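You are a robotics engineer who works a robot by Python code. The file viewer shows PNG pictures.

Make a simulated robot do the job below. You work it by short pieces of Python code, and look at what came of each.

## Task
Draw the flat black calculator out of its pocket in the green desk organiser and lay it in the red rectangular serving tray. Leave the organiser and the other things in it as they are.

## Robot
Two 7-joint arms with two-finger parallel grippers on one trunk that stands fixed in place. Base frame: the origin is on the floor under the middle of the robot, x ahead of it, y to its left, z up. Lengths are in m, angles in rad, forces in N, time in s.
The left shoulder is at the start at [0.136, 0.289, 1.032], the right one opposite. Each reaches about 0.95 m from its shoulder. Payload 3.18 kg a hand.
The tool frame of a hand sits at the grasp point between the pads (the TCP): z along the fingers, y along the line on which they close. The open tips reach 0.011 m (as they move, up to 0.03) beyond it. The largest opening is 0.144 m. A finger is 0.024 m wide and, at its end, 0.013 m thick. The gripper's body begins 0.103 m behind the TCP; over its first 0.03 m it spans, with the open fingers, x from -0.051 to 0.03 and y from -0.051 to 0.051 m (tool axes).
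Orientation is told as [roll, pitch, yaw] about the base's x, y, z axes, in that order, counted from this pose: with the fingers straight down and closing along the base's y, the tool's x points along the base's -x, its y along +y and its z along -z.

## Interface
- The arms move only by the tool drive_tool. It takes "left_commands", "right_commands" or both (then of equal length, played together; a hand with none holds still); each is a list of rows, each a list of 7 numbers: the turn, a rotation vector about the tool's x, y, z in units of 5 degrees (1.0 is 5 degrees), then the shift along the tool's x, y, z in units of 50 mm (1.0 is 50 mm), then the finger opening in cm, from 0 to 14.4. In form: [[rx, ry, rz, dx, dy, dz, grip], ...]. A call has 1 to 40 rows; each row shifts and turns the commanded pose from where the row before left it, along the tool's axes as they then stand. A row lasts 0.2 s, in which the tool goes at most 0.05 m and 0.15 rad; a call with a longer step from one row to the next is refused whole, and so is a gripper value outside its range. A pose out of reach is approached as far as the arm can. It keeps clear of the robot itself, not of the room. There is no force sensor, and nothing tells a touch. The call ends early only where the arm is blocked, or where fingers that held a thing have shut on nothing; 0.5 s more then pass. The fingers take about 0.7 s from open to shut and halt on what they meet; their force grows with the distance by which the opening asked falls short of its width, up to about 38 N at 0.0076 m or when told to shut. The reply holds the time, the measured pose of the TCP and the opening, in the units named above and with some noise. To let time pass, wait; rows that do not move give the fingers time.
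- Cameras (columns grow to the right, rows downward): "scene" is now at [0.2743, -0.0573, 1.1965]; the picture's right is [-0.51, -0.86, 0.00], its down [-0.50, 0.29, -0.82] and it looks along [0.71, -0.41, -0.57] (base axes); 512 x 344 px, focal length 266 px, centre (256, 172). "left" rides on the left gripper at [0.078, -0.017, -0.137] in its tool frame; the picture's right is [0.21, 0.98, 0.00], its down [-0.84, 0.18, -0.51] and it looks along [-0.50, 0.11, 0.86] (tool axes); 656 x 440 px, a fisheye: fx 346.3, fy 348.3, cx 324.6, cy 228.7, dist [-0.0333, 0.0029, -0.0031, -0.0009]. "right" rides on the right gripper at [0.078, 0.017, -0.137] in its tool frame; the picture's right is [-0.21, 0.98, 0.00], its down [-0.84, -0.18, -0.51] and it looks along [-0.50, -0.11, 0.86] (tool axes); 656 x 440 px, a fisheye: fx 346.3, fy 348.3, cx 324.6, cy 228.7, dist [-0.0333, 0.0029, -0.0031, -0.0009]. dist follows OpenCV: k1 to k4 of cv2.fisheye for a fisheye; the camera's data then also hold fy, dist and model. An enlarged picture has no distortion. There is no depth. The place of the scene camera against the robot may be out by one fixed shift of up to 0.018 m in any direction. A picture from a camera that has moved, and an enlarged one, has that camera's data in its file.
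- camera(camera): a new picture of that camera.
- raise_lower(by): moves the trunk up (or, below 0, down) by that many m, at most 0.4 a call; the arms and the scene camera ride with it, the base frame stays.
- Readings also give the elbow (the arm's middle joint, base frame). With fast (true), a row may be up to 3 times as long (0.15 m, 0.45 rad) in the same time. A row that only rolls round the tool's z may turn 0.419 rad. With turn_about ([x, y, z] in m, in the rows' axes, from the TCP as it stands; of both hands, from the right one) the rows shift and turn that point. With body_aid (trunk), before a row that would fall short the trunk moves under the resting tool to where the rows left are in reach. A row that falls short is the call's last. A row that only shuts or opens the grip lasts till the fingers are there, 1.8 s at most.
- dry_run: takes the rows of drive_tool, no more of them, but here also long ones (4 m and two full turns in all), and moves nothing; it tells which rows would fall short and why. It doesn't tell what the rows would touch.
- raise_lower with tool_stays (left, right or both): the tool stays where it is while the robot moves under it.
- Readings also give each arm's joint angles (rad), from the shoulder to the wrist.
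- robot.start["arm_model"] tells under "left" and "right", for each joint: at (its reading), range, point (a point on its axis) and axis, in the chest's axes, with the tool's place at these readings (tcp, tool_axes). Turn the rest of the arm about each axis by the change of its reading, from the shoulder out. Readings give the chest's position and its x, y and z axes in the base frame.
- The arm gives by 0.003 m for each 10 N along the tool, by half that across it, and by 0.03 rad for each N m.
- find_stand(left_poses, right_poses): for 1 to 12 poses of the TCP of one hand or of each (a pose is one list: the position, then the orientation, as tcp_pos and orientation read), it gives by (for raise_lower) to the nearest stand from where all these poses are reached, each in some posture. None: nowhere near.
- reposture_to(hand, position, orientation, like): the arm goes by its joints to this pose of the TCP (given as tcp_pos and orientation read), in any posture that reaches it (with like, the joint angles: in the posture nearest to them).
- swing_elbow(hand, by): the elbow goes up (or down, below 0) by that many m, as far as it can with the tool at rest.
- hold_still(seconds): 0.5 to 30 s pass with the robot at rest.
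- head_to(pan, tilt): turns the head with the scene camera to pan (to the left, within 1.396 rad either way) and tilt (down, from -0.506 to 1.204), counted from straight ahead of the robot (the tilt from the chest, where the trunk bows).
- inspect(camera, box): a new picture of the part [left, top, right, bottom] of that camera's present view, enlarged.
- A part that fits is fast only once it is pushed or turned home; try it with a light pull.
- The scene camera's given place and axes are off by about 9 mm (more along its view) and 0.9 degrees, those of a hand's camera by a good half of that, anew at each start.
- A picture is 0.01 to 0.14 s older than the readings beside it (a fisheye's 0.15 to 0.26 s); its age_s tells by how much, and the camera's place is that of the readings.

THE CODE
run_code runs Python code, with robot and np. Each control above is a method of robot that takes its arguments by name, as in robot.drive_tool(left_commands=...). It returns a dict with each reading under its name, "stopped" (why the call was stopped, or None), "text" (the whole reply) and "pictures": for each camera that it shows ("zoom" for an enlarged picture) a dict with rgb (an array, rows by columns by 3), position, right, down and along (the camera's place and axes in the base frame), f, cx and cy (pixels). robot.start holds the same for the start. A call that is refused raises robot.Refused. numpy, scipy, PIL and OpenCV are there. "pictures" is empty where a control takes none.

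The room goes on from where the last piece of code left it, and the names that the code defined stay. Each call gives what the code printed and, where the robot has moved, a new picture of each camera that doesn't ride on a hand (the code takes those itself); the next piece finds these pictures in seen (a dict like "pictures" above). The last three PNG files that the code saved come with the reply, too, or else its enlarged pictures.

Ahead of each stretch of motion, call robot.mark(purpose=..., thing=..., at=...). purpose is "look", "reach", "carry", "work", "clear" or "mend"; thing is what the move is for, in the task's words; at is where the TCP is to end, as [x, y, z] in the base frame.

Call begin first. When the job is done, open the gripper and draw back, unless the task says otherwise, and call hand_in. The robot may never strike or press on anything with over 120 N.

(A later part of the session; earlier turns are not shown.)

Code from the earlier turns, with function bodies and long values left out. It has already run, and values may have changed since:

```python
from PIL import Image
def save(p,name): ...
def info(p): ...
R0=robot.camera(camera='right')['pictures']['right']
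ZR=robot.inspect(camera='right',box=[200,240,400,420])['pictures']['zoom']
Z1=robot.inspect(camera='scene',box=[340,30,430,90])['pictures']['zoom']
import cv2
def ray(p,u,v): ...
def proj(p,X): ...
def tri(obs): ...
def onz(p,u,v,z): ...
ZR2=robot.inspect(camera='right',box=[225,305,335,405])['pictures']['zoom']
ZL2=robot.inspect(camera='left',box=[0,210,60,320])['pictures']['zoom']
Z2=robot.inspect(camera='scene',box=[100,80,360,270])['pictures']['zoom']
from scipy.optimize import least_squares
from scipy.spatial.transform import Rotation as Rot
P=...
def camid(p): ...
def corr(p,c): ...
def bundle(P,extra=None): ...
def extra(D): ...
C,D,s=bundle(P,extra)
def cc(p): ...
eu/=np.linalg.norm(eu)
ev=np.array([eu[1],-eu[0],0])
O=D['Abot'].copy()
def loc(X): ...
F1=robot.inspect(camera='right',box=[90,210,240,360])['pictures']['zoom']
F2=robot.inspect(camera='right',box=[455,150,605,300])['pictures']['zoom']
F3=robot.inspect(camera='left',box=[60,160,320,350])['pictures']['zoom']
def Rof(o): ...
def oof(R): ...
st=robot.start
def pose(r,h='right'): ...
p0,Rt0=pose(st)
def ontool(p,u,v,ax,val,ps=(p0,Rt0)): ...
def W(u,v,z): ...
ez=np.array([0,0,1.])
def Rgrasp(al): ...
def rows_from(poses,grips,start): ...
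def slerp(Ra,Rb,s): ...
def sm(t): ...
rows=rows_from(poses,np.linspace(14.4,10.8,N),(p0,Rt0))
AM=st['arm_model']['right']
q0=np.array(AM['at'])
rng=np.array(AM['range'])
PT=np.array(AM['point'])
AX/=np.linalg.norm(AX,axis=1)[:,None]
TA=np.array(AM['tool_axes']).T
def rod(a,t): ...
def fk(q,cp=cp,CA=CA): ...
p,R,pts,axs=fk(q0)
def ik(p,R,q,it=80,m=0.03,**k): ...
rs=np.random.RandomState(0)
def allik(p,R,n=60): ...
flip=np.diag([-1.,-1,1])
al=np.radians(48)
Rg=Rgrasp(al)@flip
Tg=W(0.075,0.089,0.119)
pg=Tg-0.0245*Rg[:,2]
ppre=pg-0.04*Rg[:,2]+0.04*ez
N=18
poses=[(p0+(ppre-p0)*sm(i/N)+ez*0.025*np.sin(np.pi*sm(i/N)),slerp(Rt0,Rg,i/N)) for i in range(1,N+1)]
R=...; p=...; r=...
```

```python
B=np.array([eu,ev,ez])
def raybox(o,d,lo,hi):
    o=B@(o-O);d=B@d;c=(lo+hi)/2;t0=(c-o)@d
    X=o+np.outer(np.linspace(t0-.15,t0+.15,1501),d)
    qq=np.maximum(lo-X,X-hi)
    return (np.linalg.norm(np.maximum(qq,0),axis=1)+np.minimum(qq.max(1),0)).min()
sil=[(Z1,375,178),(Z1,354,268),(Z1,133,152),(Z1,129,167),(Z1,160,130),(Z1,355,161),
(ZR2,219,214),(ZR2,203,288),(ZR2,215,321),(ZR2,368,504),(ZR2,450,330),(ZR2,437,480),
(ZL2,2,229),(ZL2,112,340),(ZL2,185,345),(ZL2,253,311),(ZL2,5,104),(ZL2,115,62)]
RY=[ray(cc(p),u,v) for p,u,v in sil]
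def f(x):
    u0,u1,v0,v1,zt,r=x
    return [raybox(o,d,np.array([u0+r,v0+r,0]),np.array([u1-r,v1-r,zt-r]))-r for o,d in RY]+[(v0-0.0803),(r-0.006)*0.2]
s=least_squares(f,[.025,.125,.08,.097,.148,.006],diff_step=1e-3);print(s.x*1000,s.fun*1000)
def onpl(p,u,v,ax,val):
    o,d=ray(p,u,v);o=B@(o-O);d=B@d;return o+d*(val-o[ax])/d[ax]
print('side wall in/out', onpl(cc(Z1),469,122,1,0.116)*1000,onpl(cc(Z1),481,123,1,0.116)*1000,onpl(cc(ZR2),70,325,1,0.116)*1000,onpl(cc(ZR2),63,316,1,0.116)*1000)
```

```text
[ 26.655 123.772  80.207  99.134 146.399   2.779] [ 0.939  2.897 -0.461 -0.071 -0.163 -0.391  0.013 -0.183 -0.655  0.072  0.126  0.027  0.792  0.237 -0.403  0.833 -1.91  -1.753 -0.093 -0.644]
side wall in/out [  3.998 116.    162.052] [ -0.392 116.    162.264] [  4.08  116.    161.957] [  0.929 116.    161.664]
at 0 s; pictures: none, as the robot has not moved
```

```python
def trap(N,a=3,b=3):
    v=np.array([min(1,(i+.6)/a,(N-i-.4)/b) for i in range(N)]);return np.cumsum(v)/v.sum()
S=trap(17)
poses=[(p0+(ppre-p0)*s+ez*0.02*np.sin(np.pi*s),slerp(Rt0,Rg,s)) for s in S]
rows=rows_from(poses,[10.7]*len(S),(p0,Rt0))
r=robot.dry_run(right_commands=rows);print(r['text'])
if 'every row' in r['text']:
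    robot.mark(purpose='reach',thing='flat black calculator',at=pg.tolist())
    r1=robot.drive_tool(right_commands=rows);print(r1['text']);print(ppre,oof(Rg))
    cmd=poses[-1]
    r1c=robot.camera(camera='right');R1=r1c['pictures']['right'];save(R1,'r1.png');print(info(R1))
```

```text
every row is in reach
time_s: 4.0
left_tcp_pos: [0.4144, -0.0617, 1.2486]
left_orientation: [-0.002, 0.0, 0.0]
left_grip_width: 0.1438
left_joint angles: [2.96, -0.103, -1.435, 0.99, -1.892, 2.744, -2.953]
left_elbow: [0.3387, 0.222, 1.3282]
right_tcp_pos: [0.7065, -0.6, 1.1011]
right_orientation: [0.002, 0.837, 1.789]
right_grip_width: 0.1067
right_joint angles: [-0.22, 2.492, 0.634, 1.299, -2.327, 1.976, 0.993]
right_elbow: [0.3375, -0.4926, 1.2565]
right joints allow a turn about the tool's z of: [2.269, -4.014]
trunk travel left (down, up): [-0.12, 0.25]
chest position: [0.1179, 0.0006, 1.0404]
chest axes: [[0.9089, 0.0, -0.4171], [0.0, 1.0, 0.0], [0.4171, 0.0, 0.9089]]
head pan, tilt: [-0.531, 0.611]
[ 0.707 -0.601  1.101] [0.    0.838 1.787]
{'position': [0.6808, -0.554, 1.2508], 'right': [-0.9852, -0.0742, -0.1539], 'down': [-0.0272, 0.9572, -0.2881], 'along': [0.1686, -0.2796, -0.9451], 'f': 346.3, 'cx': 324.6, 'cy': 228.7, 'fy': 348.3, 'dist': [-0.0333, 0.0029, -0.0031, -0.0009], 'model': 'fisheye', 'age_s': 0.236}
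at 4 s; pictures: scene, r1.png
```

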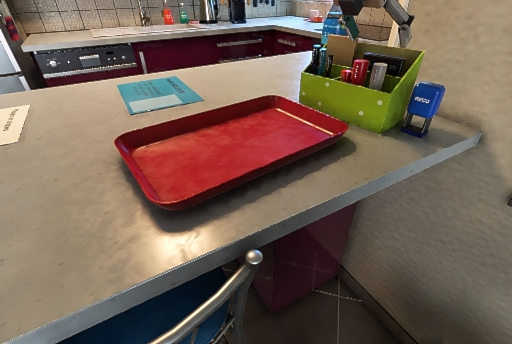

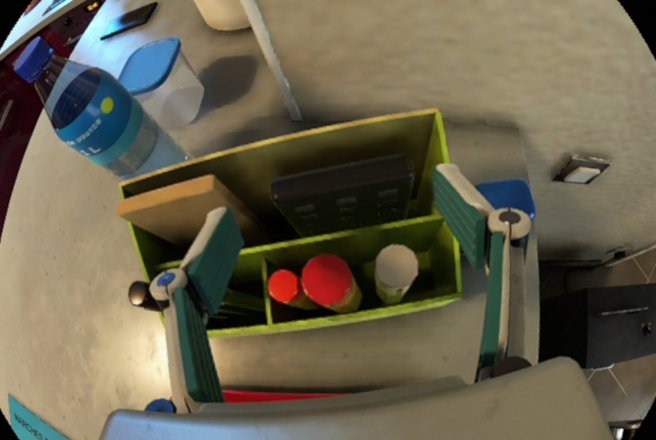

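```python
A1=robot.inspect(camera='right',box=[340,95,550,305])['pictures']['zoom'];A1['cid']=1;save(A1,'a1.png')
A2=robot.inspect(camera='right',box=[145,140,355,350])['pictures']['zoom'];A2['cid']=1;save(A2,'a2.png')
A3=robot.inspect(camera='scene',box=[320,0,430,74])['pictures']['zoom'];A3['cid']=0;save(A3,'a3.png')
R1['cid']=1
print(info(A1),info(A3))
```

```text
{'position': [0.6808, -0.554, 1.2508], 'right': [-0.9852, -0.0742, -0.1539], 'down': [-0.0272, 0.9572, -0.2881], 'along': [0.1686, -0.2796, -0.9451], 'f': 828.6, 'cx': -37.2, 'cy': 421.3, 'age_s': 0.236, 'cid': 1} {'position': [0.2744, -0.0572, 1.1965], 'right': [-0.5054, -0.8629, 0.0001], 'down': [-0.4955, 0.2902, -0.8187], 'along': [0.7064, -0.4138, -0.5742], 'f': 1237.7, 'cx': -297.2, 'cy': 799.6, 'age_s': 0.023, 'cid': 0}
at 4 s; pictures: a1.png, a2.png, a3.png
```

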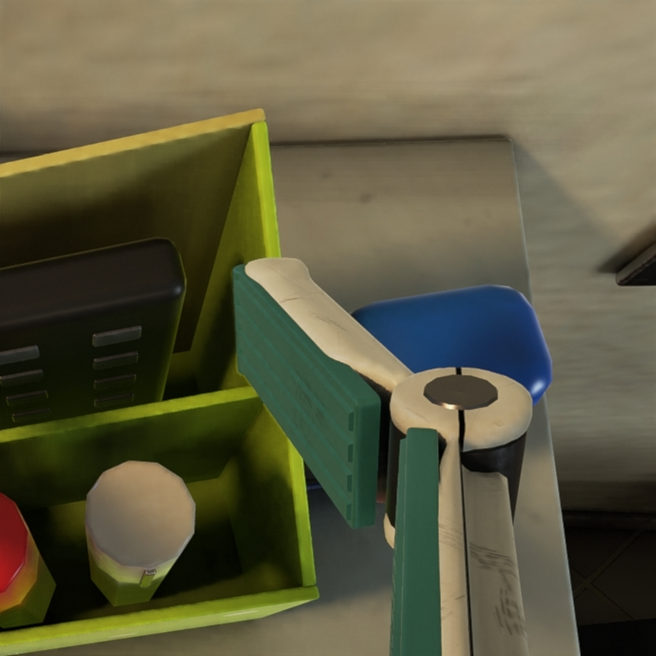

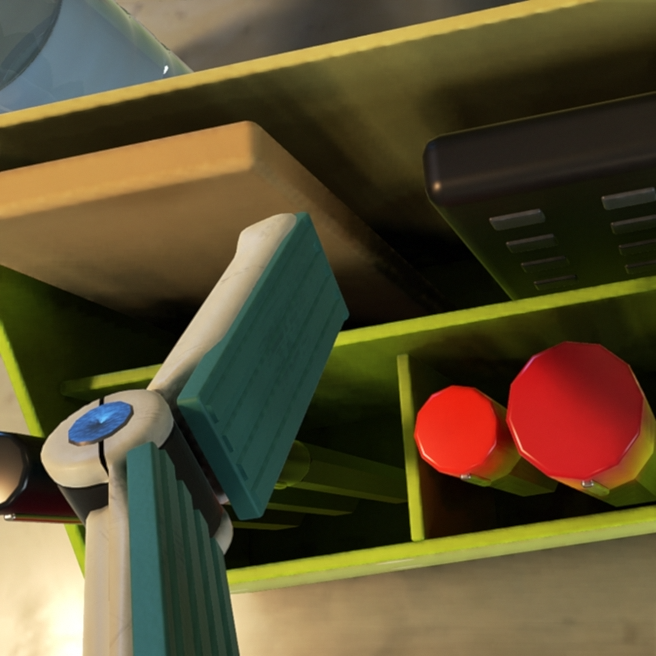

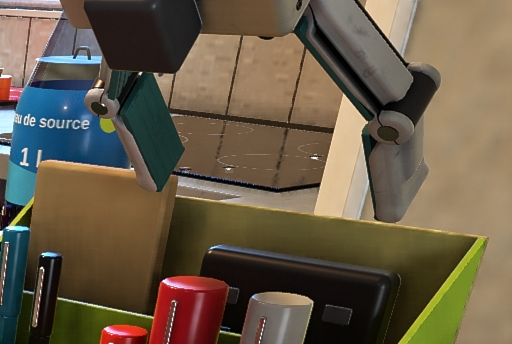

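```python
P2={k:list(v) for k,v in P.items() if k!='div'}
P2['Atop'].append((A1,318,596));P2['Btop'].append((A1,263,109))
P2['white'].append((A1,140,513));P2['red'].append((A2,576,411));P2['red2'].append((A2,456,430))
P2['key1'].append((A1,117,337));P2['key2'].append((A2,630,199));P2['key3'].append((A2,517,220));P2['key4'].append((A1,116,364))
P2['ccorner']=[(A1,511,139),(F1,394,79)]
p1,Rt1=pose(r1)
# finger corners: (sx,sy,kind,obs,pose,state)
FG=[(1,-1,'tip',(A2,307,213),1),(1,-1,'tip',(A3,184,148),1),(-1,-1,'tip',(A2,349,316),1),(-1,-1,'tip',(A3,160,192),1),
(1,1,'tip',(A1,233,268),1),(-1,1,'tip',(A1,237,370),1),(-1,1,'tip',(A3,375,219),1),
(1,-1,'j',(A2,101,423),1),(1,1,'j',(A1,461,391),1),(-1,1,'j',(A3,389,131),1),(-1,-1,'j',(A3,98,106),1),
(1,-1,'tip',(F1,501,95),0),(-1,-1,'tip',(F1,556,208),0),(1,1,'tip',(F2,65,177),0),(-1,1,'tip',(F2,63,298),0),(1,-1,'j',(F1,203,367),0),(1,1,'j',(F2,412,330),0)]
PS=[(p0,Rt0,0.1436),(p1,Rt1,0.1067)]
def bundle2(P):
    keys=list(P);X0=np.array([tri([(cc(p),u,v) for p,u,v in P[k]])[0] for k in keys])
    sd=np.array([[.012]*3+[.012]*3,[.004]*3+[.007]*3,[.004]*3+[.007]*3])
    g0=np.array([.011,.024,0,.0115,.013,.013,-.056]);gs=np.array([.001,.005,.001,.0007,.003,.003,.005])
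    def res(x):
        C=x[:18].reshape(3,6);g=x[18:25];X=x[25:].reshape(-1,3);r=list((C/sd).ravel())+list((g-g0)/gs)
        def add(p,u,v,Xk,s):
            o,d=ray(corr(p,C[camid(p)]),u,v);e=Xk-o;e/=np.linalg.norm(e);r.extend((e-d)/s)
        for k,Xk in zip(keys,X):
            for p,u,v in P[k]: add(p,u,v,Xk,.002)
        for sx,sy,kd,(p,u,v),i in FG:
            pp_,R_,w=PS[i]
            l=[sx*g[3],sy*(w/2+g[2]),g[i]] if kd=='tip' else [sx*g[4],sy*(w/2+g[5]),g[i]+g[6]]
            add(p,u,v,pp_+R_@np.array(l),.003)
        r+=extra(dict(zip(keys,X)))
        return np.array(r)
    s=least_squares(res,np.r_[C.ravel(),g0,X0.ravel()],loss='soft_l1')
    return s.x[:18].reshape(3,6),s.x[18:25],dict(zip(keys,s.x[25:].reshape(-1,3))),s
np.set_printoptions(precision=4)
C,G,D,s=bundle2(P2);print(C,G,s.cost)
eu=D['Ftop']-D['Atop'];eu[2]=0;eu/=np.linalg.norm(eu);ev=np.array([eu[1],-eu[0],0]);O=D['Abot'].copy();B=np.array([eu,ev,ez]);print(O,eu)
for k in D:print(k,D[k],loc(D[k]))
sil=[(Z1,375,178),(Z1,133,152),(Z1,129,167),(Z1,160,130),(Z1,355,161),
(ZR2,219,214),(ZR2,203,288),(ZR2,215,321),(ZR2,368,504),(ZR2,450,330),(ZR2,437,480),
(ZL2,2,229),(ZL2,112,340),(ZL2,185,345),(ZL2,253,311),
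(A1,2,269),(A1,152,239),(A1,181,260),(A1,184,300),(A1,163,398),(A2,445,135),(A2,650,94),(A2,424,170),(A2,435,208),(A2,510,297)]
RY=[ray(cc(p),u,v) for p,u,v in sil]
vk=loc(D['key2'])[1]+0.001
def f(x):
    u0,u1,v0,v1,zt,r=x
    return [raybox(o,d,np.array([u0+r,v0+r,0]),np.array([u1-r,v1-r,zt-r]))-r for o,d in RY]+[(v0-vk),(r-0.006)*0.2]
s=least_squares(f,[.025,.125,.08,.097,.148,.006],diff_step=1e-3);print(s.x*1000,s.fun*1000);CB=s.x
for sy in (1,-1): print('tip',loc(p1+Rt1@np.array([0,sy*.0534,G[1]])),loc(p1+Rt1@np.array([0,sy*.0664,G[1]])))
print('side wall in',onpl(cc(A1),251,124,2,0.161),onpl(cc(A1),303,585,2,0.094))
print('divider',[onpl(cc(A1),100,413,2,z) for z in (.105,.11,.115)],[onpl(cc(Z1),300,265,2,z) for z in (.105,.11,.115)])
print('notebook',onpl(cc(A2),256,125,2,.176),onpl(cc(A2),254,168,2,.176))
```

```text
[[-0.0042  0.0076  0.0064  0.     -0.0158  0.0066]
 [-0.0031 -0.0025  0.0003 -0.0021 -0.0047  0.0016]
 [-0.0043 -0.0001 -0.0006 -0.0017 -0.0094  0.006 ]] [ 0.0107  0.0235  0.0004  0.0119  0.0135  0.0141 -0.0606] 17.286427595518422
[ 0.6219 -0.5819  0.899 ] [0.9779 0.2091 0.    ]
Abot [ 0.6219 -0.5819  0.899 ] [0. 0. 0.]
Atop [ 0.6224 -0.5821  0.9919] [0.0004 0.0004 0.0929]
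Btop [ 0.6471 -0.6977  1.0614] [0.0004 0.1185 0.1624]
Ftop [ 0.8657 -0.5301  0.9918] [0.2492 0.0004 0.0928]
Fbot [ 0.8655 -0.53    0.8991] [0.2491 0.0002 0.0001]
white [ 0.6756 -0.5952  1.0405] [0.0497 0.0243 0.1415]
red [ 0.7187 -0.5853  1.041 ] [0.0939 0.0236 0.142 ]
red2 [ 0.7554 -0.5828  1.0108] [0.1304 0.0288 0.1118]
key1 [ 0.6822 -0.6495  1.0252] [0.0448 0.0787 0.1262]
key2 [ 0.7111 -0.6431  1.0256] [0.0744 0.0785 0.1266]
key3 [ 0.7405 -0.6366  1.0261] [0.1045 0.0783 0.1271]
key4 [ 0.6821 -0.6486  1.006 ] [0.0449 0.0778 0.107 ]
dot1 [ 0.6404 -0.5771  0.9686] [ 0.019  -0.0008  0.0696]
dot2 [ 0.6772 -0.5694  0.9322] [ 0.0567 -0.0006  0.0333]
dot3 [ 0.7808 -0.5477  0.9777] [ 0.1625 -0.0002  0.0787]
dot4 [ 0.7953 -0.545   0.9226] [0.1772 0.0002 0.0236]
dot5 [ 0.8521 -0.5333  0.9365] [0.2353 0.0006 0.0376]
ball [ 0.4823 -0.1632  0.8817] [-0.049  -0.4386 -0.0173]
ccorner [ 0.5077 -0.801   0.8936] [-0.1575  0.1904 -0.0053]
[ 25.3955 123.3826  79.5509  97.9518 146.7799   3.2658] [ 0.7436 -0.7119 -0.3194 -0.3349 -0.6272  0.0028 -0.2042 -0.24    0.4877  0.1304  0.0603  0.9306  0.3953 -0.388   0.8376 -0.1545 -0.1074 -0.2117 -0.3082
 -0.0894 -0.3055 -0.2419  0.1146  0.2191  0.1372  0.0702 -0.5468]
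tip [0.0256 0.0532 0.1865] [0.0126 0.0532 0.1865]
tip [0.1324 0.0525 0.1863] [0.1454 0.0524 0.1863]
side wall in [0.0038 0.1159 0.161 ] [0.004 0.004 0.094]
divider [array([0.0527, 0.0633, 0.105 ]), array([0.0529, 0.0618, 0.11  ]), array([0.0532, 0.0603, 0.115 ])] [array([0.0417, 0.0883, 0.105 ]), array([0.0343, 0.0698, 0.11  ]), array([0.027 , 0.0513, 0.115 ])]
notebook [0.152  0.0925 0.176 ] [0.1528 0.0821 0.176 ]
at 4 s; pictures: none, as the robot has not moved
```

```python
Rg=Rgrasp(al)@flip
uc=(CB[0]+CB[1])/2
Tg=W(uc,0.0893,0.119);pg=Tg-0.0255*Rg[:,2]
pa,Ra=cmd
d=pg-pa;dl=(d@eu)*eu
S=trap(8,2,3)
poses=[(pa+(d-dl)*s+dl*min(1,s/0.3),slerp(Ra,Rg,min(1,s/0.3))) for s in S]
rows=rows_from(poses,[10.7]*len(S),cmd)
robot.mark(purpose='reach',thing='flat black calculator',at=pg.tolist())
r2=robot.drive_tool(right_commands=rows);cmd=poses[-1]
def brief(r): print(r['stopped'],r['time_s'],r['right_tcp_pos'],r['right_orientation'],r['right_grip_width'],r['right_joint angles'],r['right_elbow'],'| cmd',cmd[0],oof(cmd[1]))
brief(r2)
R2=robot.camera(camera='right')['pictures']['right'];R2['cid']=1;save(R2,'r2.png')
B1=robot.inspect(camera='right',box=[180,110,520,340])['pictures']['zoom'];B1['cid']=1;save(B1,'b1.png')
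B3=robot.inspect(camera='scene',box=[320,15,440,95])['pictures']['zoom'];B3['cid']=0;save(B3,'b3.png')
```

```text
None 6.0 [0.7089, -0.6328, 1.0366] [0.002, 0.84, 1.788] 0.1067 [-0.302, 2.388, 0.642, 1.361, -2.388, 1.885, 1.1] [0.3405, -0.5238, 1.2241] | cmd [ 0.7094 -0.6351  1.035 ] [0.     0.8378 1.7814]
at 6 s; pictures: scene, r2.png, b1.png, b3.png
```

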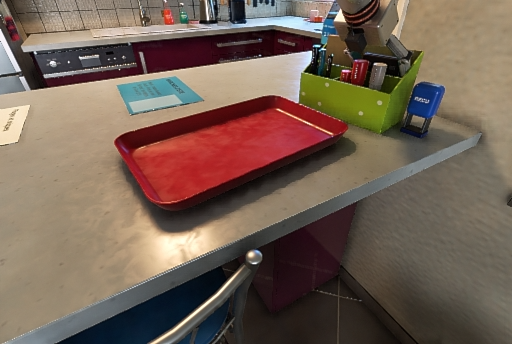

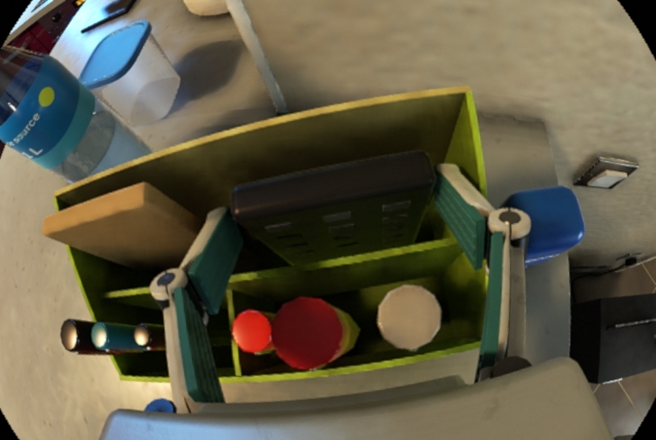

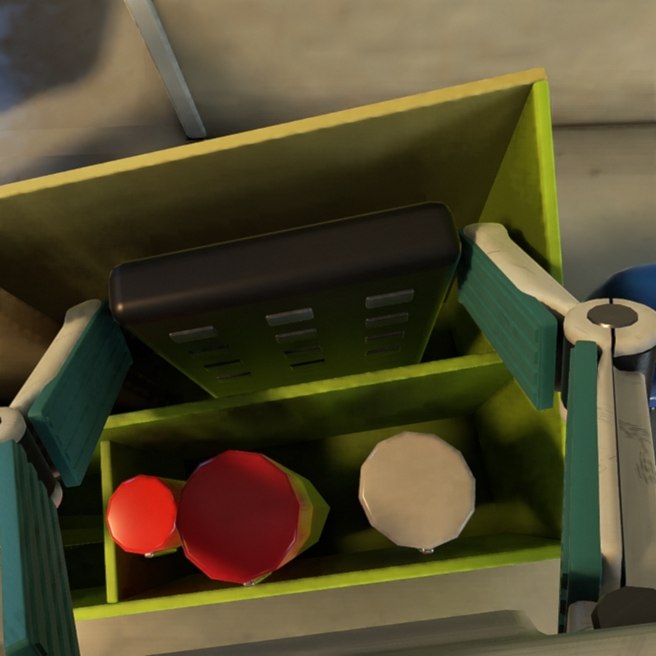

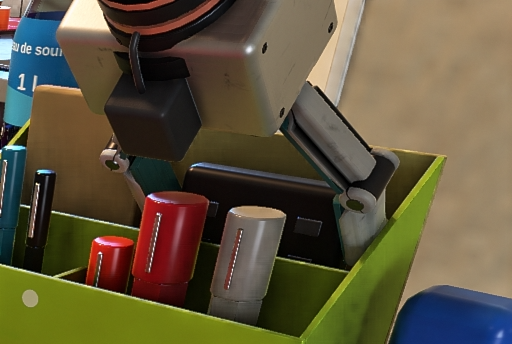

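```python
rr=robot.camera(camera='right');print(rr['text'][:600]);print(info(R2),info(rr['pictures']['right']))
def overlay(p,segs,name,scale=1):
    im=cv2.resize(np.ascontiguousarray(p['rgb']).astype(np.uint8),None,fx=scale,fy=scale,interpolation=cv2.INTER_CUBIC);q=cc(p)
    im=(255*(im/255.)**0.7).astype(np.uint8)
    for a,b,col in segs:
        pts=np.array([proj(q,a+(b-a)*t) for t in np.linspace(0,1,12)])*scale
        cv2.polylines(im,[np.round(pts*16).astype(np.int32)],False,col,1,cv2.LINE_AA,4)
    Image.fromarray(im).save(name)
def boxsegs(f,lo,hi,col):
    import itertools
    cs=list(itertools.product((0,1),repeat=3));L=[lo,hi];out=[]
    for a in cs:
        for b in cs:
            if a<b and sum(x!=y for x,y in zip(a,b))==1: out.append((f(*[L[a[i]][i] for i in range(3)]),f(*[L[b[i]][i] for i in range(3)]),col))
    return out
p2,Rt2=pose(r2)
TF=lambda x,y,z:p2+Rt2@np.array([x,y,z])
segs=boxsegs(W,(CB[0],CB[2],.004),(CB[1],CB[3],CB[4]),(255,255,0))+boxsegs(TF,(-.012,.0535,-.03),(.012,.0665,.0235),(0,255,255))+boxsegs(TF,(-.012,-.0665,-.03),(.012,-.0535,.0235),(0,255,255))+[(W(0,0,.093),W(0,.1185,.1624),(255,0,255)),(W(.249,.1185,.1624),W(0,.1185,.1624),(255,0,255)),(W(0,0,.093),W(.249,0,.093),(255,0,255))]
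overlay(B1,segs,'o1.png',1.5);overlay(B3,segs,'o3.png',1.5)
print(loc(TF(.012,.0535,.0255)),loc(TF(.012,-.0535,.0255)))
```

```text
taken
{'position': [0.6819, -0.5885, 1.1855], 'right': [-0.9853, -0.0728, -0.155], 'down': [-0.0254, 0.9571, -0.2886], 'along': [0.1693, -0.2804, -0.9449], 'f': 346.3, 'cx': 324.6, 'cy': 228.7, 'fy': 348.3, 'dist': [-0.0333, 0.0029, -0.0031, -0.0009], 'model': 'fisheye', 'age_s': 0.246, 'cid': 1} {'position': [0.6819, -0.5885, 1.1855], 'right': [-0.9853, -0.0728, -0.155], 'down': [-0.0254, 0.9571, -0.2886], 'along': [0.1693, -0.2804, -0.9449], 'f': 346.3, 'cx': 324.6, 'cy': 228.7, 'fy': 348.3, 'dist': [-0.0333, 0.0029, -0.0031, -0.0009], 'model': 'fisheye', 'age_s': 0.246}
[0.021  0.0952 0.1296] [0.128  0.0947 0.1295]
at 6 s; pictures: o1.png, o3.png
```

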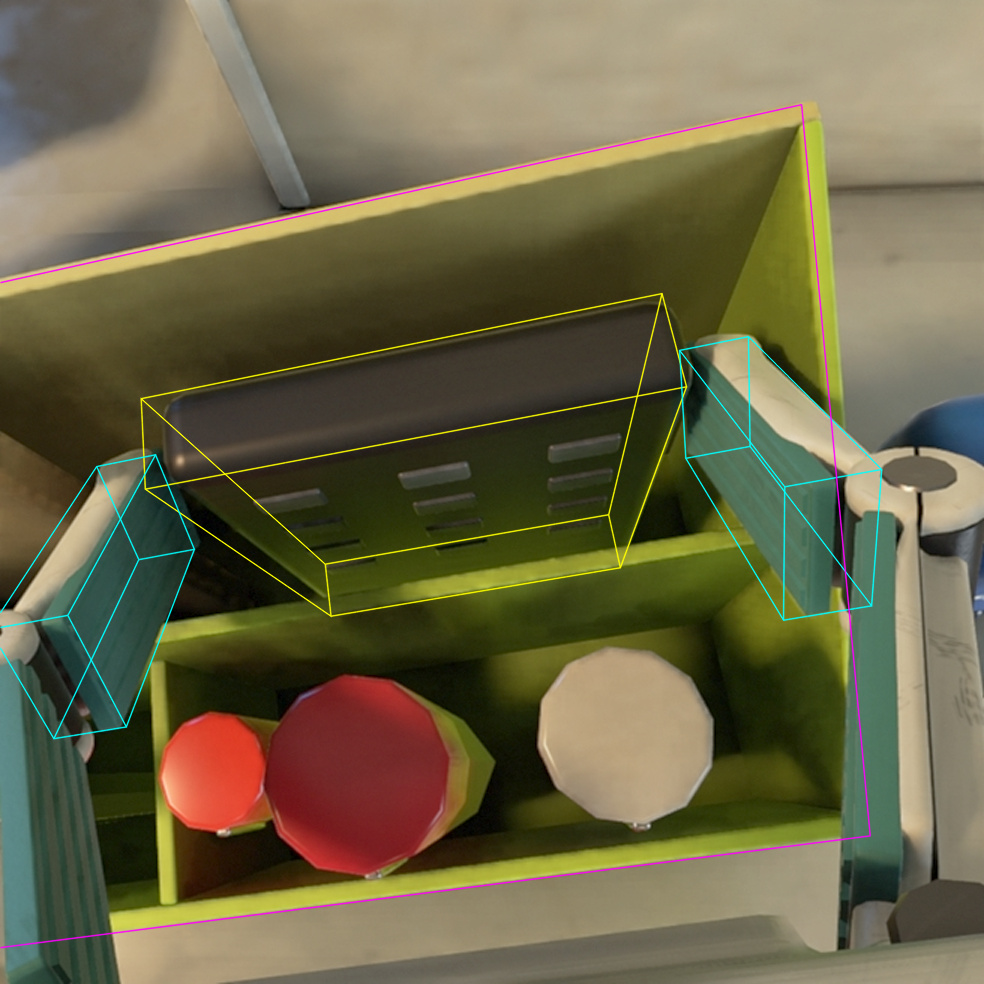

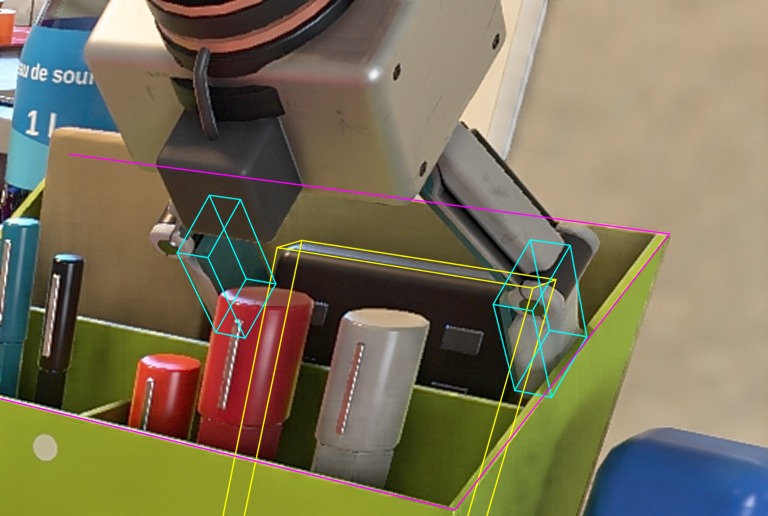

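```python
robot.mark(purpose='reach',thing='flat black calculator',at=pg.tolist())
pn=cmd[0]-0.0012*eu
poses=[(pn,Rg)]*2
r3=robot.drive_tool(right_commands=rows_from(poses,[8.5,8.5],cmd));cmd=poses[-1];brief(r3)
C1=robot.inspect(camera='right',box=[180,110,520,340])['pictures']['zoom'];C1['cid']=1;save(C1,'c1.png')
C3=robot.inspect(camera='scene',box=[320,15,440,95])['pictures']['zoom'];C3['cid']=0;save(C3,'c3.png')
```

```text
None 6.7 [0.7085, -0.6323, 1.0366] [0.001, 0.84, 1.788] 0.1002 [-0.3, 2.388, 0.641, 1.367, -2.389, 1.885, 1.103] [0.3359, -0.5228, 1.2232] | cmd [ 0.7082 -0.6354  1.035 ] [0.     0.8378 1.7814]
at 7 s; pictures: scene, c1.png, c3.png
```

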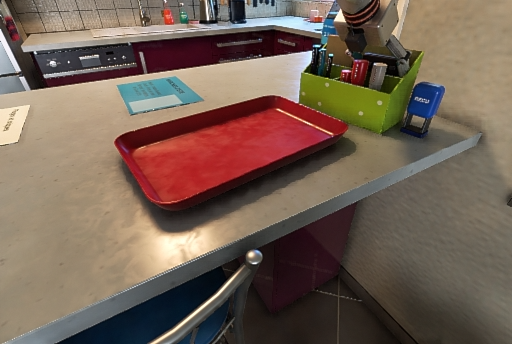

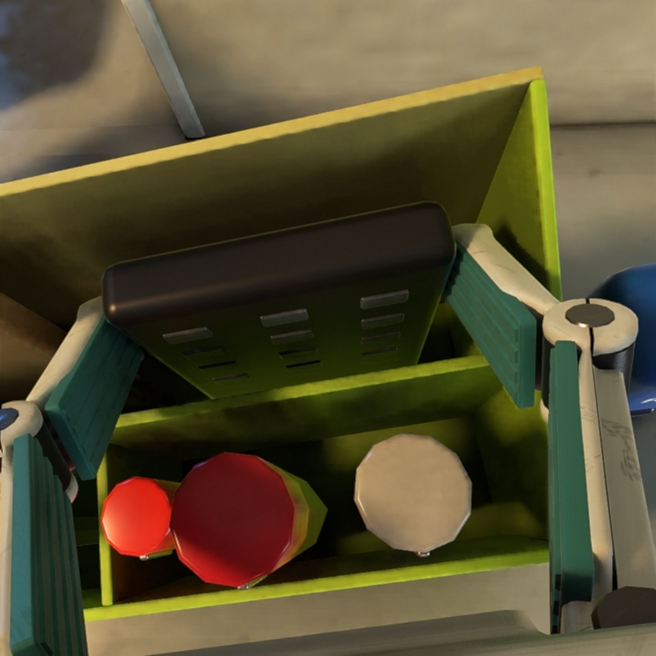

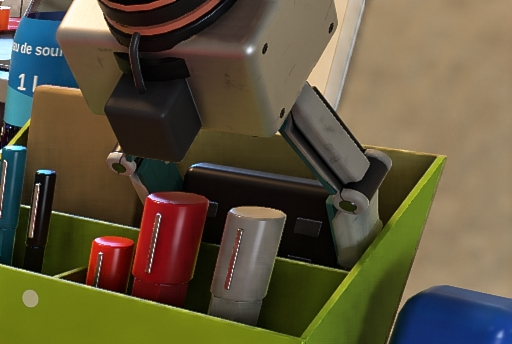

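```python
C1=robot.inspect(camera='right',box=[180,110,520,340])['pictures']['zoom'];C1['cid']=1
p3,Rt3=pose(r3)
S=trap(10,3,2)
pa=cmd[0]
poses=[(pa+ez*0.16*s,Rg) for s in S]
rows=rows_from(poses,[8.5]*len(S),cmd)
r=robot.dry_run(right_commands=rows);print(r['text'])
if 'every row' in r['text']:
    robot.mark(purpose='carry',thing='flat black calculator',at=poses[-1][0].tolist())
    r4=robot.drive_tool(right_commands=rows);cmd=poses[-1];brief(r4)
    D1=robot.inspect(camera='right',box=[180,110,520,340])['pictures']['zoom'];D1['cid']=1
    save(C1,'c1.png');save(D1,'d1.png')
    D3=robot.inspect(camera='scene',box=[285,0,475,140])['pictures']['zoom'];D3['cid']=0;save(D3,'d3.png')
```

```text
every row is in reach
None 9.3 [0.7087, -0.6342, 1.1966] [-0.001, 0.837, 1.786] 0.1002 [-0.213, 2.562, 0.681, 0.972, -2.346, 2.035, 0.668] [0.3462, -0.4706, 1.2707] | cmd [ 0.7082 -0.6354  1.195 ] [0.     0.8378 1.7814]
at 9 s; pictures: scene, c1.png, d1.png, d3.png
```

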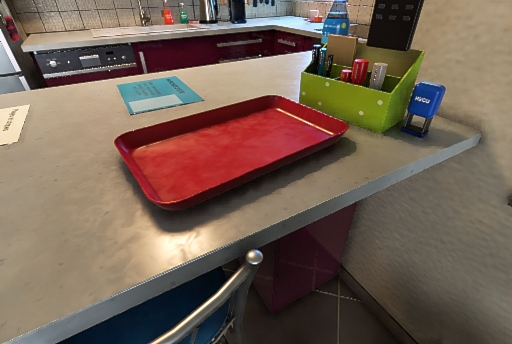

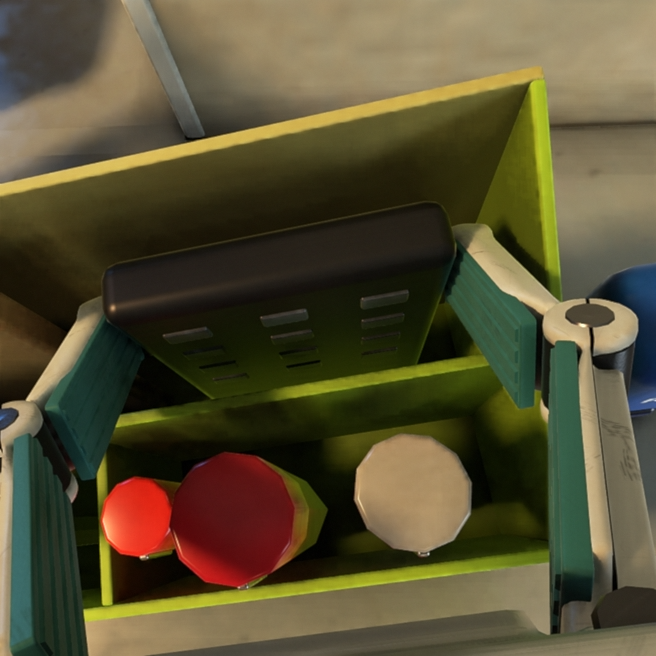

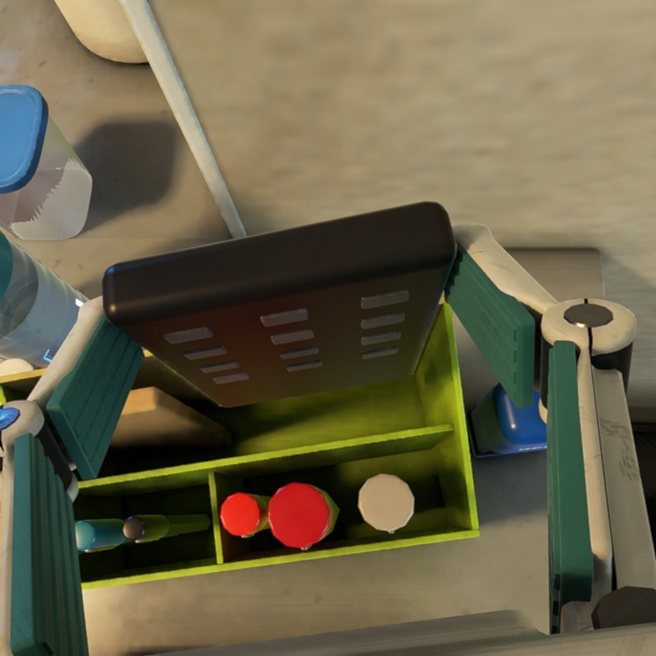

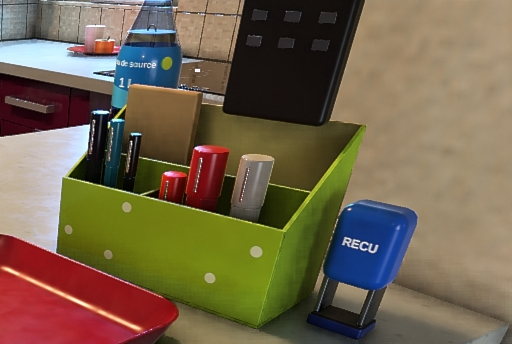

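```python
import itertools
zr=0.93
TC=np.array([np.mean([onz(cc(Z2),128,222,zr),onz(cc(F3),615,240,zr),onz(cc(F2),598,232,zr)],0),
np.mean([onz(cc(Z2),468,88,zr),onz(cc(F3),96,197,zr),onz(cc(ZR),553,108,zr)],0),
np.mean([onz(cc(Z2),333,28,zr),onz(cc(F3),183,432,zr),onz(cc(ZR),638,401,zr)],0),
np.mean([onz(cc(Z2),49,104,zr),onz(cc(F3),606,457,zr)],0)]);tc=TC.mean(0);print(TC,tc)
cl=np.array([Rt3.T@(W(u,v,z)-p3) for u,v,z in itertools.product(CB[:2],CB[2:4],(.004,CB[4]))]);cm=cl.mean(0);print(cl,cm)
yaw=-45
Rp=Rot.from_rotvec(ez*np.radians(yaw)).as_matrix()@Rot.from_rotvec(eu*np.pi/2).as_matrix()@Rt3
ctr=np.array([tc[0]-0.003,tc[1]+0.012,0.903+0.0093])
pp=ctr-Rp@cm;ph=pp+0.04*ez;print(pp,(pp+cl@Rp.T))
pa,Ra=cmd
S=trap(22,4,4)
def bez(a,b,c,d,s): return (1-s)**3*a+3*s*(1-s)**2*b+3*s*s*(1-s)*c+s**3*d
poses=[(bez(pa,pa-0.16*ev+0.0*ez-0.0*eu,ph+np.array([0,-0.03,0.15]),ph,s),slerp(Ra,Rp,s)) for s in S]
rows=rows_from(poses,[8.5]*len(S),cmd)
q=np.array(r4['right_joint angles'])
for p,R in poses:
    q,ok=ik(p,R,q,m=0.003);L=np.array([loc(x) for x in p+cl@R.T])
    print(ok,np.round(q,2),np.round(L.min(0),3),np.round(L.max(0),3),'cam',np.round(loc(p+R@[.078,.017,-.137]),3))
print(np.abs(np.linalg.norm(np.array(rows)[:,:3],axis=1)).max()*np.radians(5),np.linalg.norm(np.array(rows)[:,3:6],axis=1).max()*.05)
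print(robot.dry_run(right_commands=rows_from(poses+[(pp,Rp),(pp-0.04*Rp[:,2]+0.03*ez,Rp),(pp-0.08*Rp[:,2]+0.08*ez,Rp)],[8.5]*(len(S)+3),cmd))['text'])
```

```text
[[ 0.5965 -0.0737  0.93  ]
 [ 0.6382 -0.4866  0.93  ]
 [ 0.8977 -0.4659  0.93  ]
 [ 0.8514 -0.0434  0.93  ]] [ 0.7459 -0.2674  0.93  ]
[[-0.0916  0.0487  0.098 ]
 [ 0.0147  0.0488  0.0027]
 [-0.0793  0.0488  0.1118]
 [ 0.027   0.0489  0.0165]
 [-0.0912 -0.0493  0.0984]
 [ 0.0151 -0.0492  0.0031]
 [-0.0789 -0.0492  0.1121]
 [ 0.0274 -0.0491  0.0168]] [-0.0321 -0.0002  0.0574]
[ 0.7089 -0.3075  0.9337] [[ 0.7406 -0.1689  0.9215]
 [ 0.663  -0.2887  0.9215]
 [ 0.7406 -0.1689  0.9031]
 [ 0.663  -0.2887  0.9031]
 [ 0.8229 -0.2221  0.9215]
 [ 0.7452 -0.342   0.9215]
 [ 0.8229 -0.2221  0.9031]
 [ 0.7452 -0.342   0.9031]]
True [-0.22  2.56  0.69  0.97 -2.35  2.05  0.67] [0.024 0.076 0.162] [0.123 0.098 0.305] cam [0.056 0.019 0.446]
True [-0.23  2.56  0.73  0.96 -2.37  2.1   0.66] [0.024 0.061 0.16 ] [0.125 0.088 0.305] cam [0.054 0.013 0.447]
True [-0.24  2.56  0.8   0.94 -2.41  2.18  0.64] [0.024 0.036 0.157] [0.128 0.073 0.305] cam [0.053 0.003 0.448]
True [-0.26  2.56  0.88  0.92 -2.46  2.29  0.62] [0.024 0.002 0.153] [0.134 0.052 0.303] cam [ 0.05  -0.009  0.448]
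True [-0.29  2.56  0.97  0.91 -2.51  2.39  0.61] [ 0.026 -0.035  0.149] [0.141 0.029 0.3  ] cam [ 0.048 -0.022  0.445]
True [-0.31  2.56  1.05  0.9  -2.54  2.48  0.63] [ 0.029 -0.072  0.144] [0.15  0.007 0.295] cam [ 0.047 -0.034  0.44 ]
True [-0.33  2.56  1.11  0.9  -2.53  2.53  0.67] [ 0.032 -0.106  0.14 ] [ 0.159 -0.015  0.289] cam [ 0.045 -0.046  0.432]
True [-0.35  2.55  1.17  0.91 -2.51  2.56  0.74] [ 0.036 -0.14   0.135] [ 0.168 -0.035  0.281] cam [ 0.044 -0.058  0.422]
True [-0.38  2.53  1.24  0.94 -2.48  2.58  0.83] [ 0.041 -0.172  0.13 ] [ 0.178 -0.056  0.271] cam [ 0.043 -0.069  0.41 ]
True [-0.42  2.51  1.32  0.97 -2.46  2.58  0.94] [ 0.047 -0.202  0.125] [ 0.188 -0.075  0.26 ] cam [ 0.042 -0.079  0.395]
True [-0.47  2.48  1.43  1.02 -2.43  2.56  1.06] [ 0.053 -0.23   0.119] [ 0.199 -0.093  0.248] cam [ 0.041 -0.089  0.378]
True [-0.54  2.44  1.54  1.08 -2.4   2.53  1.19] [ 0.059 -0.257  0.113] [ 0.209 -0.111  0.233] cam [ 0.041 -0.099  0.358]
True [-0.62  2.41  1.66  1.14 -2.37  2.49  1.33] [ 0.065 -0.281  0.107] [ 0.219 -0.127  0.218] cam [ 0.04  -0.108  0.337]
True [-0.72  2.37  1.79  1.21 -2.34  2.43  1.47] [ 0.071 -0.303  0.101] [ 0.229 -0.143  0.2  ] cam [ 0.038 -0.116  0.313]
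True [-0.83  2.34  1.91  1.28 -2.3   2.36  1.62] [ 0.077 -0.322  0.093] [ 0.238 -0.157  0.182] cam [ 0.037 -0.124  0.287]
True [-0.94  2.31  2.04  1.36 -2.26  2.27  1.75] [ 0.083 -0.339  0.085] [ 0.247 -0.17   0.161] cam [ 0.036 -0.132  0.259]
True [-1.07  2.28  2.15  1.43 -2.21  2.18  1.88] [ 0.088 -0.353  0.077] [ 0.255 -0.182  0.14 ] cam [ 0.034 -0.139  0.229]
True [-1.15  2.23  2.17  1.5  -2.08  2.    2.03] [ 0.093 -0.365  0.067] [ 0.262 -0.192  0.116] cam [ 0.031 -0.145  0.197]
True [-1.14  2.16  2.06  1.57 -1.89  1.77  2.17] [ 0.097 -0.372  0.058] [ 0.267 -0.2    0.094] cam [ 0.029 -0.15   0.167]
True [-1.15  2.11  2.    1.61 -1.78  1.62  2.24] [ 0.1   -0.377  0.051] [ 0.27  -0.205  0.077] cam [ 0.026 -0.154  0.144]
True [-1.15  2.08  1.95  1.63 -1.72  1.52  2.28] [ 0.101 -0.378  0.046] [ 0.271 -0.208  0.067] cam [ 0.025 -0.156  0.13 ]
True [-1.15  2.07  1.94  1.64 -1.7   1.49  2.3 ] [ 0.101 -0.379  0.044] [ 0.272 -0.209  0.063] cam [ 0.025 -0.157  0.125]
0.09414985917632182 0.025127745083308718
every row is in reach
at 9 s; pictures: scene
```

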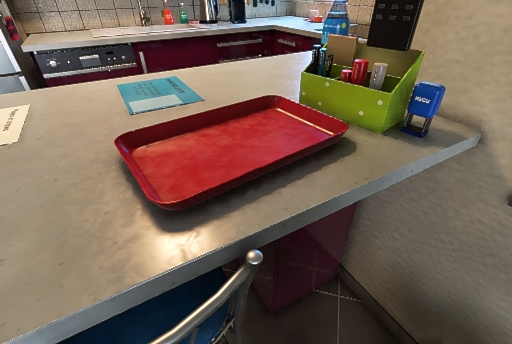

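```python
S=trap(20,4,4)
poses=[(bez(pa,pa-0.17*ev+0.06*ez,ph+np.array([0,-0.03,0.14]),ph,s),slerp(Ra,Rp,s)) for s in S]
rows=rows_from(poses,[8.5]*len(S),cmd)
for p,R in poses[:8]:
    L=np.array([loc(x) for x in p+cl@R.T]);print(np.round(L.min(0),3),np.round(L.max(0),3))
t=robot.dry_run(right_commands=rows_from(poses+[(pp,Rp)],[8.5]*(len(S)+1),cmd))['text'];print(t)
if 'every row' in t:
    robot.mark(purpose='carry',thing='flat black calculator',at=pp.tolist())
    r5=robot.drive_tool(right_commands=rows);cmd=poses[-1];brief(r5)
    R5=robot.camera(camera='right')['pictures']['right'];R5['cid']=1;save(R5,'r5.png')
    E1=robot.inspect(camera='right',box=[180,110,520,340])['pictures']['zoom'];E1['cid']=1;save(E1,'e1.png')
    E3=robot.inspect(camera='scene',box=[130,20,400,200])['pictures']['zoom'];E3['cid']=0;save(E3,'e3.png')
```

```text
[0.024 0.075 0.163] [0.123 0.097 0.307]
[0.024 0.057 0.165] [0.125 0.086 0.311]
[0.024 0.028 0.168] [0.129 0.067 0.316]
[ 0.025 -0.011  0.17 ] [0.136 0.043 0.32 ]
[ 0.027 -0.053  0.169] [0.144 0.017 0.32 ]
[ 0.03  -0.094  0.166] [ 0.154 -0.008  0.316]
[ 0.035 -0.132  0.161] [ 0.165 -0.032  0.308]
[ 0.04  -0.168  0.155] [ 0.176 -0.055  0.297]
right hand would fall short: row 5, 6 (row 5: joint 2, 5 at its end (1 is at the shoulder); short by 0.014 m and 0.052 rad; another posture of the arm reaches the last pose; with body_aid the robot looks for a place from which the rows are in reach)
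at 9 s; pictures: scene
```

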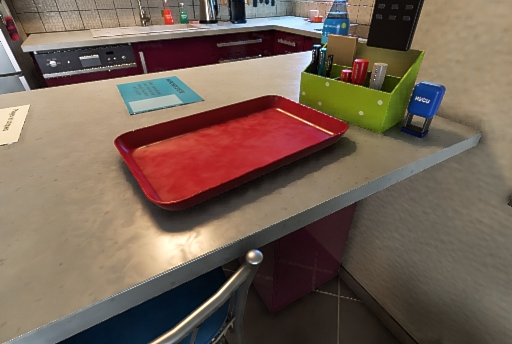

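```python
cands={}
for up,back in [(0.05,0.04),(0.05,0.08),(0.04,0.06),(0.03,0.04),(0.06,0.1)]:
    poses=[(bez(pa,pa-0.17*ev+up*ez-back*eu,ph+np.array([-0.01,-0.03,0.14]),ph,s),slerp(Ra,Rp,s)) for s in S]
    t=robot.dry_run(right_commands=rows_from(poses+[(pp,Rp)],[8.5]*(len(S)+1),cmd))['text'];print(up,back,t[:150])
    print([tuple(np.round(np.array([loc(x) for x in p+cl@R.T]).min(0),3).tolist()) for p,R in poses[:7]])
    cands[up,back]=poses
```

```text
0.05 0.04 every row is in reach
[(0.023, 0.075, 0.163), (0.02, 0.057, 0.165), (0.016, 0.028, 0.166), (0.012, -0.011, 0.167), (0.011, -0.053, 0.165), (0.012, -0.094, 0.162), (0.015, -0.132, 0.157)]
0.05 0.08 every row is in reach
[(0.022, 0.075, 0.163), (0.016, 0.057, 0.165), (0.008, 0.028, 0.166), (0.001, -0.011, 0.167), (-0.004, -0.053, 0.165), (-0.005, -0.094, 0.162), (-0.003, -0.132, 0.157)]
0.04 0.06 every row is in reach
[(0.022, 0.075, 0.163), (0.018, 0.057, 0.164), (0.012, 0.028, 0.164), (0.006, -0.011, 0.164), (0.003, -0.053, 0.161), (0.003, -0.094, 0.158), (0.006, -0.132, 0.152)]
0.03 0.04 every row is in reach
[(0.023, 0.075, 0.162), (0.02, 0.057, 0.163), (0.016, 0.028, 0.162), (0.012, -0.011, 0.161), (0.011, -0.053, 0.158), (0.012, -0.094, 0.153), (0.015, -0.132, 0.148)]
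0.06 0.1 every row is in reach
[(0.021, 0.075, 0.163), (0.014, 0.057, 0.165), (0.004, 0.028, 0.168), (-0.005, -0.011, 0.17), (-0.012, -0.053, 0.169), (-0.013, -0.094, 0.166), (-0.012, -0.132, 0.161)]
at 9 s; pictures: scene
```

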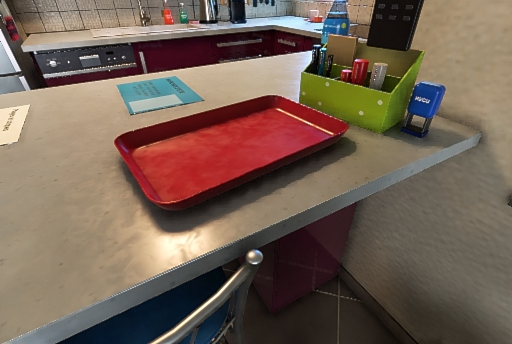

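```python
poses=cands[0.05,0.08]
robot.mark(purpose='carry',thing='flat black calculator',at=pp.tolist())
r5=robot.drive_tool(right_commands=rows_from(poses,[8.5]*len(poses),cmd));cmd=poses[-1];brief(r5)
R5=robot.camera(camera='right')['pictures']['right'];R5['cid']=1;save(R5,'r5.png')
E1=robot.inspect(camera='right',box=[180,110,520,340])['pictures']['zoom'];E1['cid']=1;save(E1,'e1.png')
E3=robot.inspect(camera='scene',box=[130,20,400,200])['pictures']['zoom'];E3['cid']=0;save(E3,'e3.png')
```

```text
None 13.8 [0.7073, -0.3065, 0.9754] [-0.003, -0.728, 0.998] 0.1002 [-0.932, 2.053, 1.648, 1.644, -1.539, 1.368, 2.306] [0.3284, -0.5976, 1.0771] | cmd [ 0.7089 -0.3075  0.9737] [-0.0078 -0.7308  1.0019]
at 14 s; pictures: scene, r5.png, e1.png, e3.png
```

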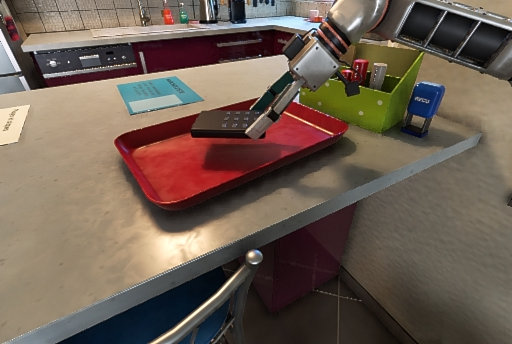

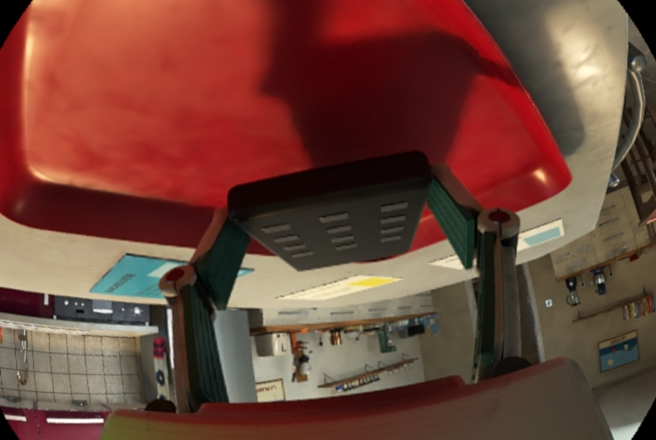

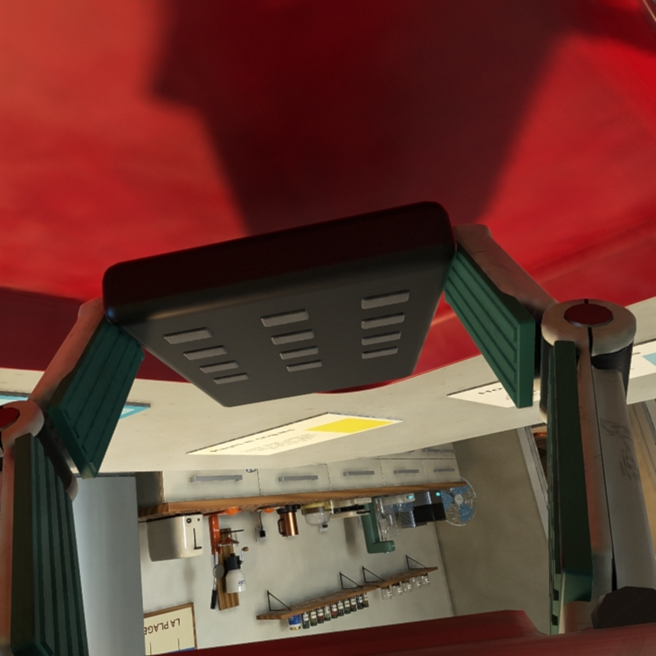

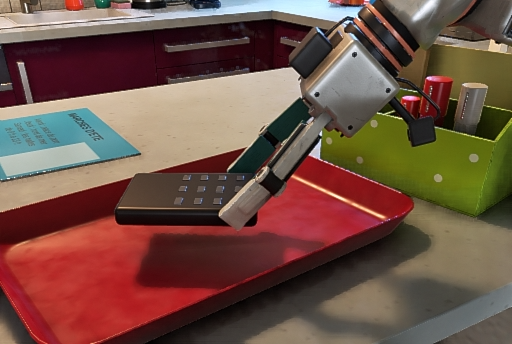

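```python
L5=robot.inspect(camera='left',box=[60,160,320,350])['pictures']['zoom'];L5['cid']=2
R5z=robot.inspect(camera='right',box=[0,0,330,310])['pictures']['zoom'];R5z['cid']=1
def projN(p,X):
    d=X-np.array(p['position']);c=np.stack([d@np.array(p['right']),d@np.array(p['down']),d@np.array(p['along'])],-1)
    if p.get('model')=='fisheye':
        r=np.hypot(c[...,0],c[...,1]);th=np.arctan2(r,c[...,2]);k=p['dist'];td=th*(1+k[0]*th**2+k[1]*th**4+k[2]*th**6+k[3]*th**8)
        return p['cx']+p['f']*td*c[...,0]/r,p['cy']+p['fy']*td*c[...,1]/r
    return p['cx']+p['f']*c[...,0]/c[...,2],p['cy']+p['f']*c[...,1]/c[...,2]
def ortho(p,z,xr,yr,res=.001):
    xs=np.arange(xr[1],xr[0],-res);ys=np.arange(yr[1],yr[0],-res);X,Y=np.meshgrid(xs,ys,indexing='ij')
    u,v=projN(cc(p),np.stack([X,Y,np.full_like(X,z)],-1))
    return cv2.remap(np.ascontiguousarray(p['rgb']).astype(np.uint8),u.astype(np.float32),v.astype(np.float32),cv2.INTER_LINEAR)
ims=[ortho(p,.903,(.56,1.15),(-.52,-.02)) for p in (R5,E3,L5)]
Image.fromarray(np.hstack(ims)).save('ortho.png')
def bp(im):
    g=im.astype(np.float32).sum(2);return cv2.GaussianBlur(g,(0,0),2)-cv2.GaussianBlur(g,(0,0),7)
for a,b,nm in ((R5z,Z2,'R5-Z2'),(R5z,R0,'R5-R0'),(R5z,E3,'R5-E3')):
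    out=[]
    for z in np.arange(.893,.914,.002):
        A=bp(ortho(a,z,(.70,.85),(-.45,-.33)))[14:-14,14:-14];Bb=bp(ortho(b,z,(.70,.85),(-.45,-.33)))[14:-14,14:-14]
        out.append((round(float(z),3),round(float(np.corrcoef(A.ravel(),Bb.ravel())[0,1]),2)))
    print(nm,out)
out=[]
for z in np.arange(.893,.914,.002):
    A=bp(ortho(R5,z,(.63,.78),(-.36,-.13)))[14:-14,14:-14];Bb=bp(ortho(E3,z,(.63,.78),(-.36,-.13)))[14:-14,14:-14]
    out.append((round(float(z),3),round(float(np.corrcoef(A.ravel(),Bb.ravel())[0,1]),2)))
print('shadow',out)
```

```text
R5-Z2 [(0.893, -0.1), (0.895, -0.13), (0.897, -0.1), (0.899, 0.05), (0.901, 0.27), (0.903, 0.44), (0.905, 0.4), (0.907, 0.22), (0.909, 0.08), (0.911, 0.06), (0.913, 0.04)]
R5-R0 [(0.893, 0.43), (0.895, 0.45), (0.897, 0.45), (0.899, 0.45), (0.901, 0.44), (0.903, 0.41), (0.905, 0.38), (0.907, 0.36), (0.909, 0.32), (0.911, 0.13), (0.913, -0.17)]
R5-E3 [(0.893, -0.01), (0.895, -0.03), (0.897, -0.03), (0.899, -0.01), (0.901, -0.01), (0.903, -0.02), (0.905, -0.0), (0.907, 0.03), (0.909, 0.07), (0.911, 0.1), (0.913, 0.1)]
shadow [(0.893, -0.04), (0.895, -0.01), (0.897, 0.06), (0.899, 0.17), (0.901, 0.27), (0.903, 0.3), (0.905, 0.25), (0.907, 0.16), (0.909, 0.05), (0.911, -0.04), (0.913, -0.11)]
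at 14 s; pictures: ortho.png
```

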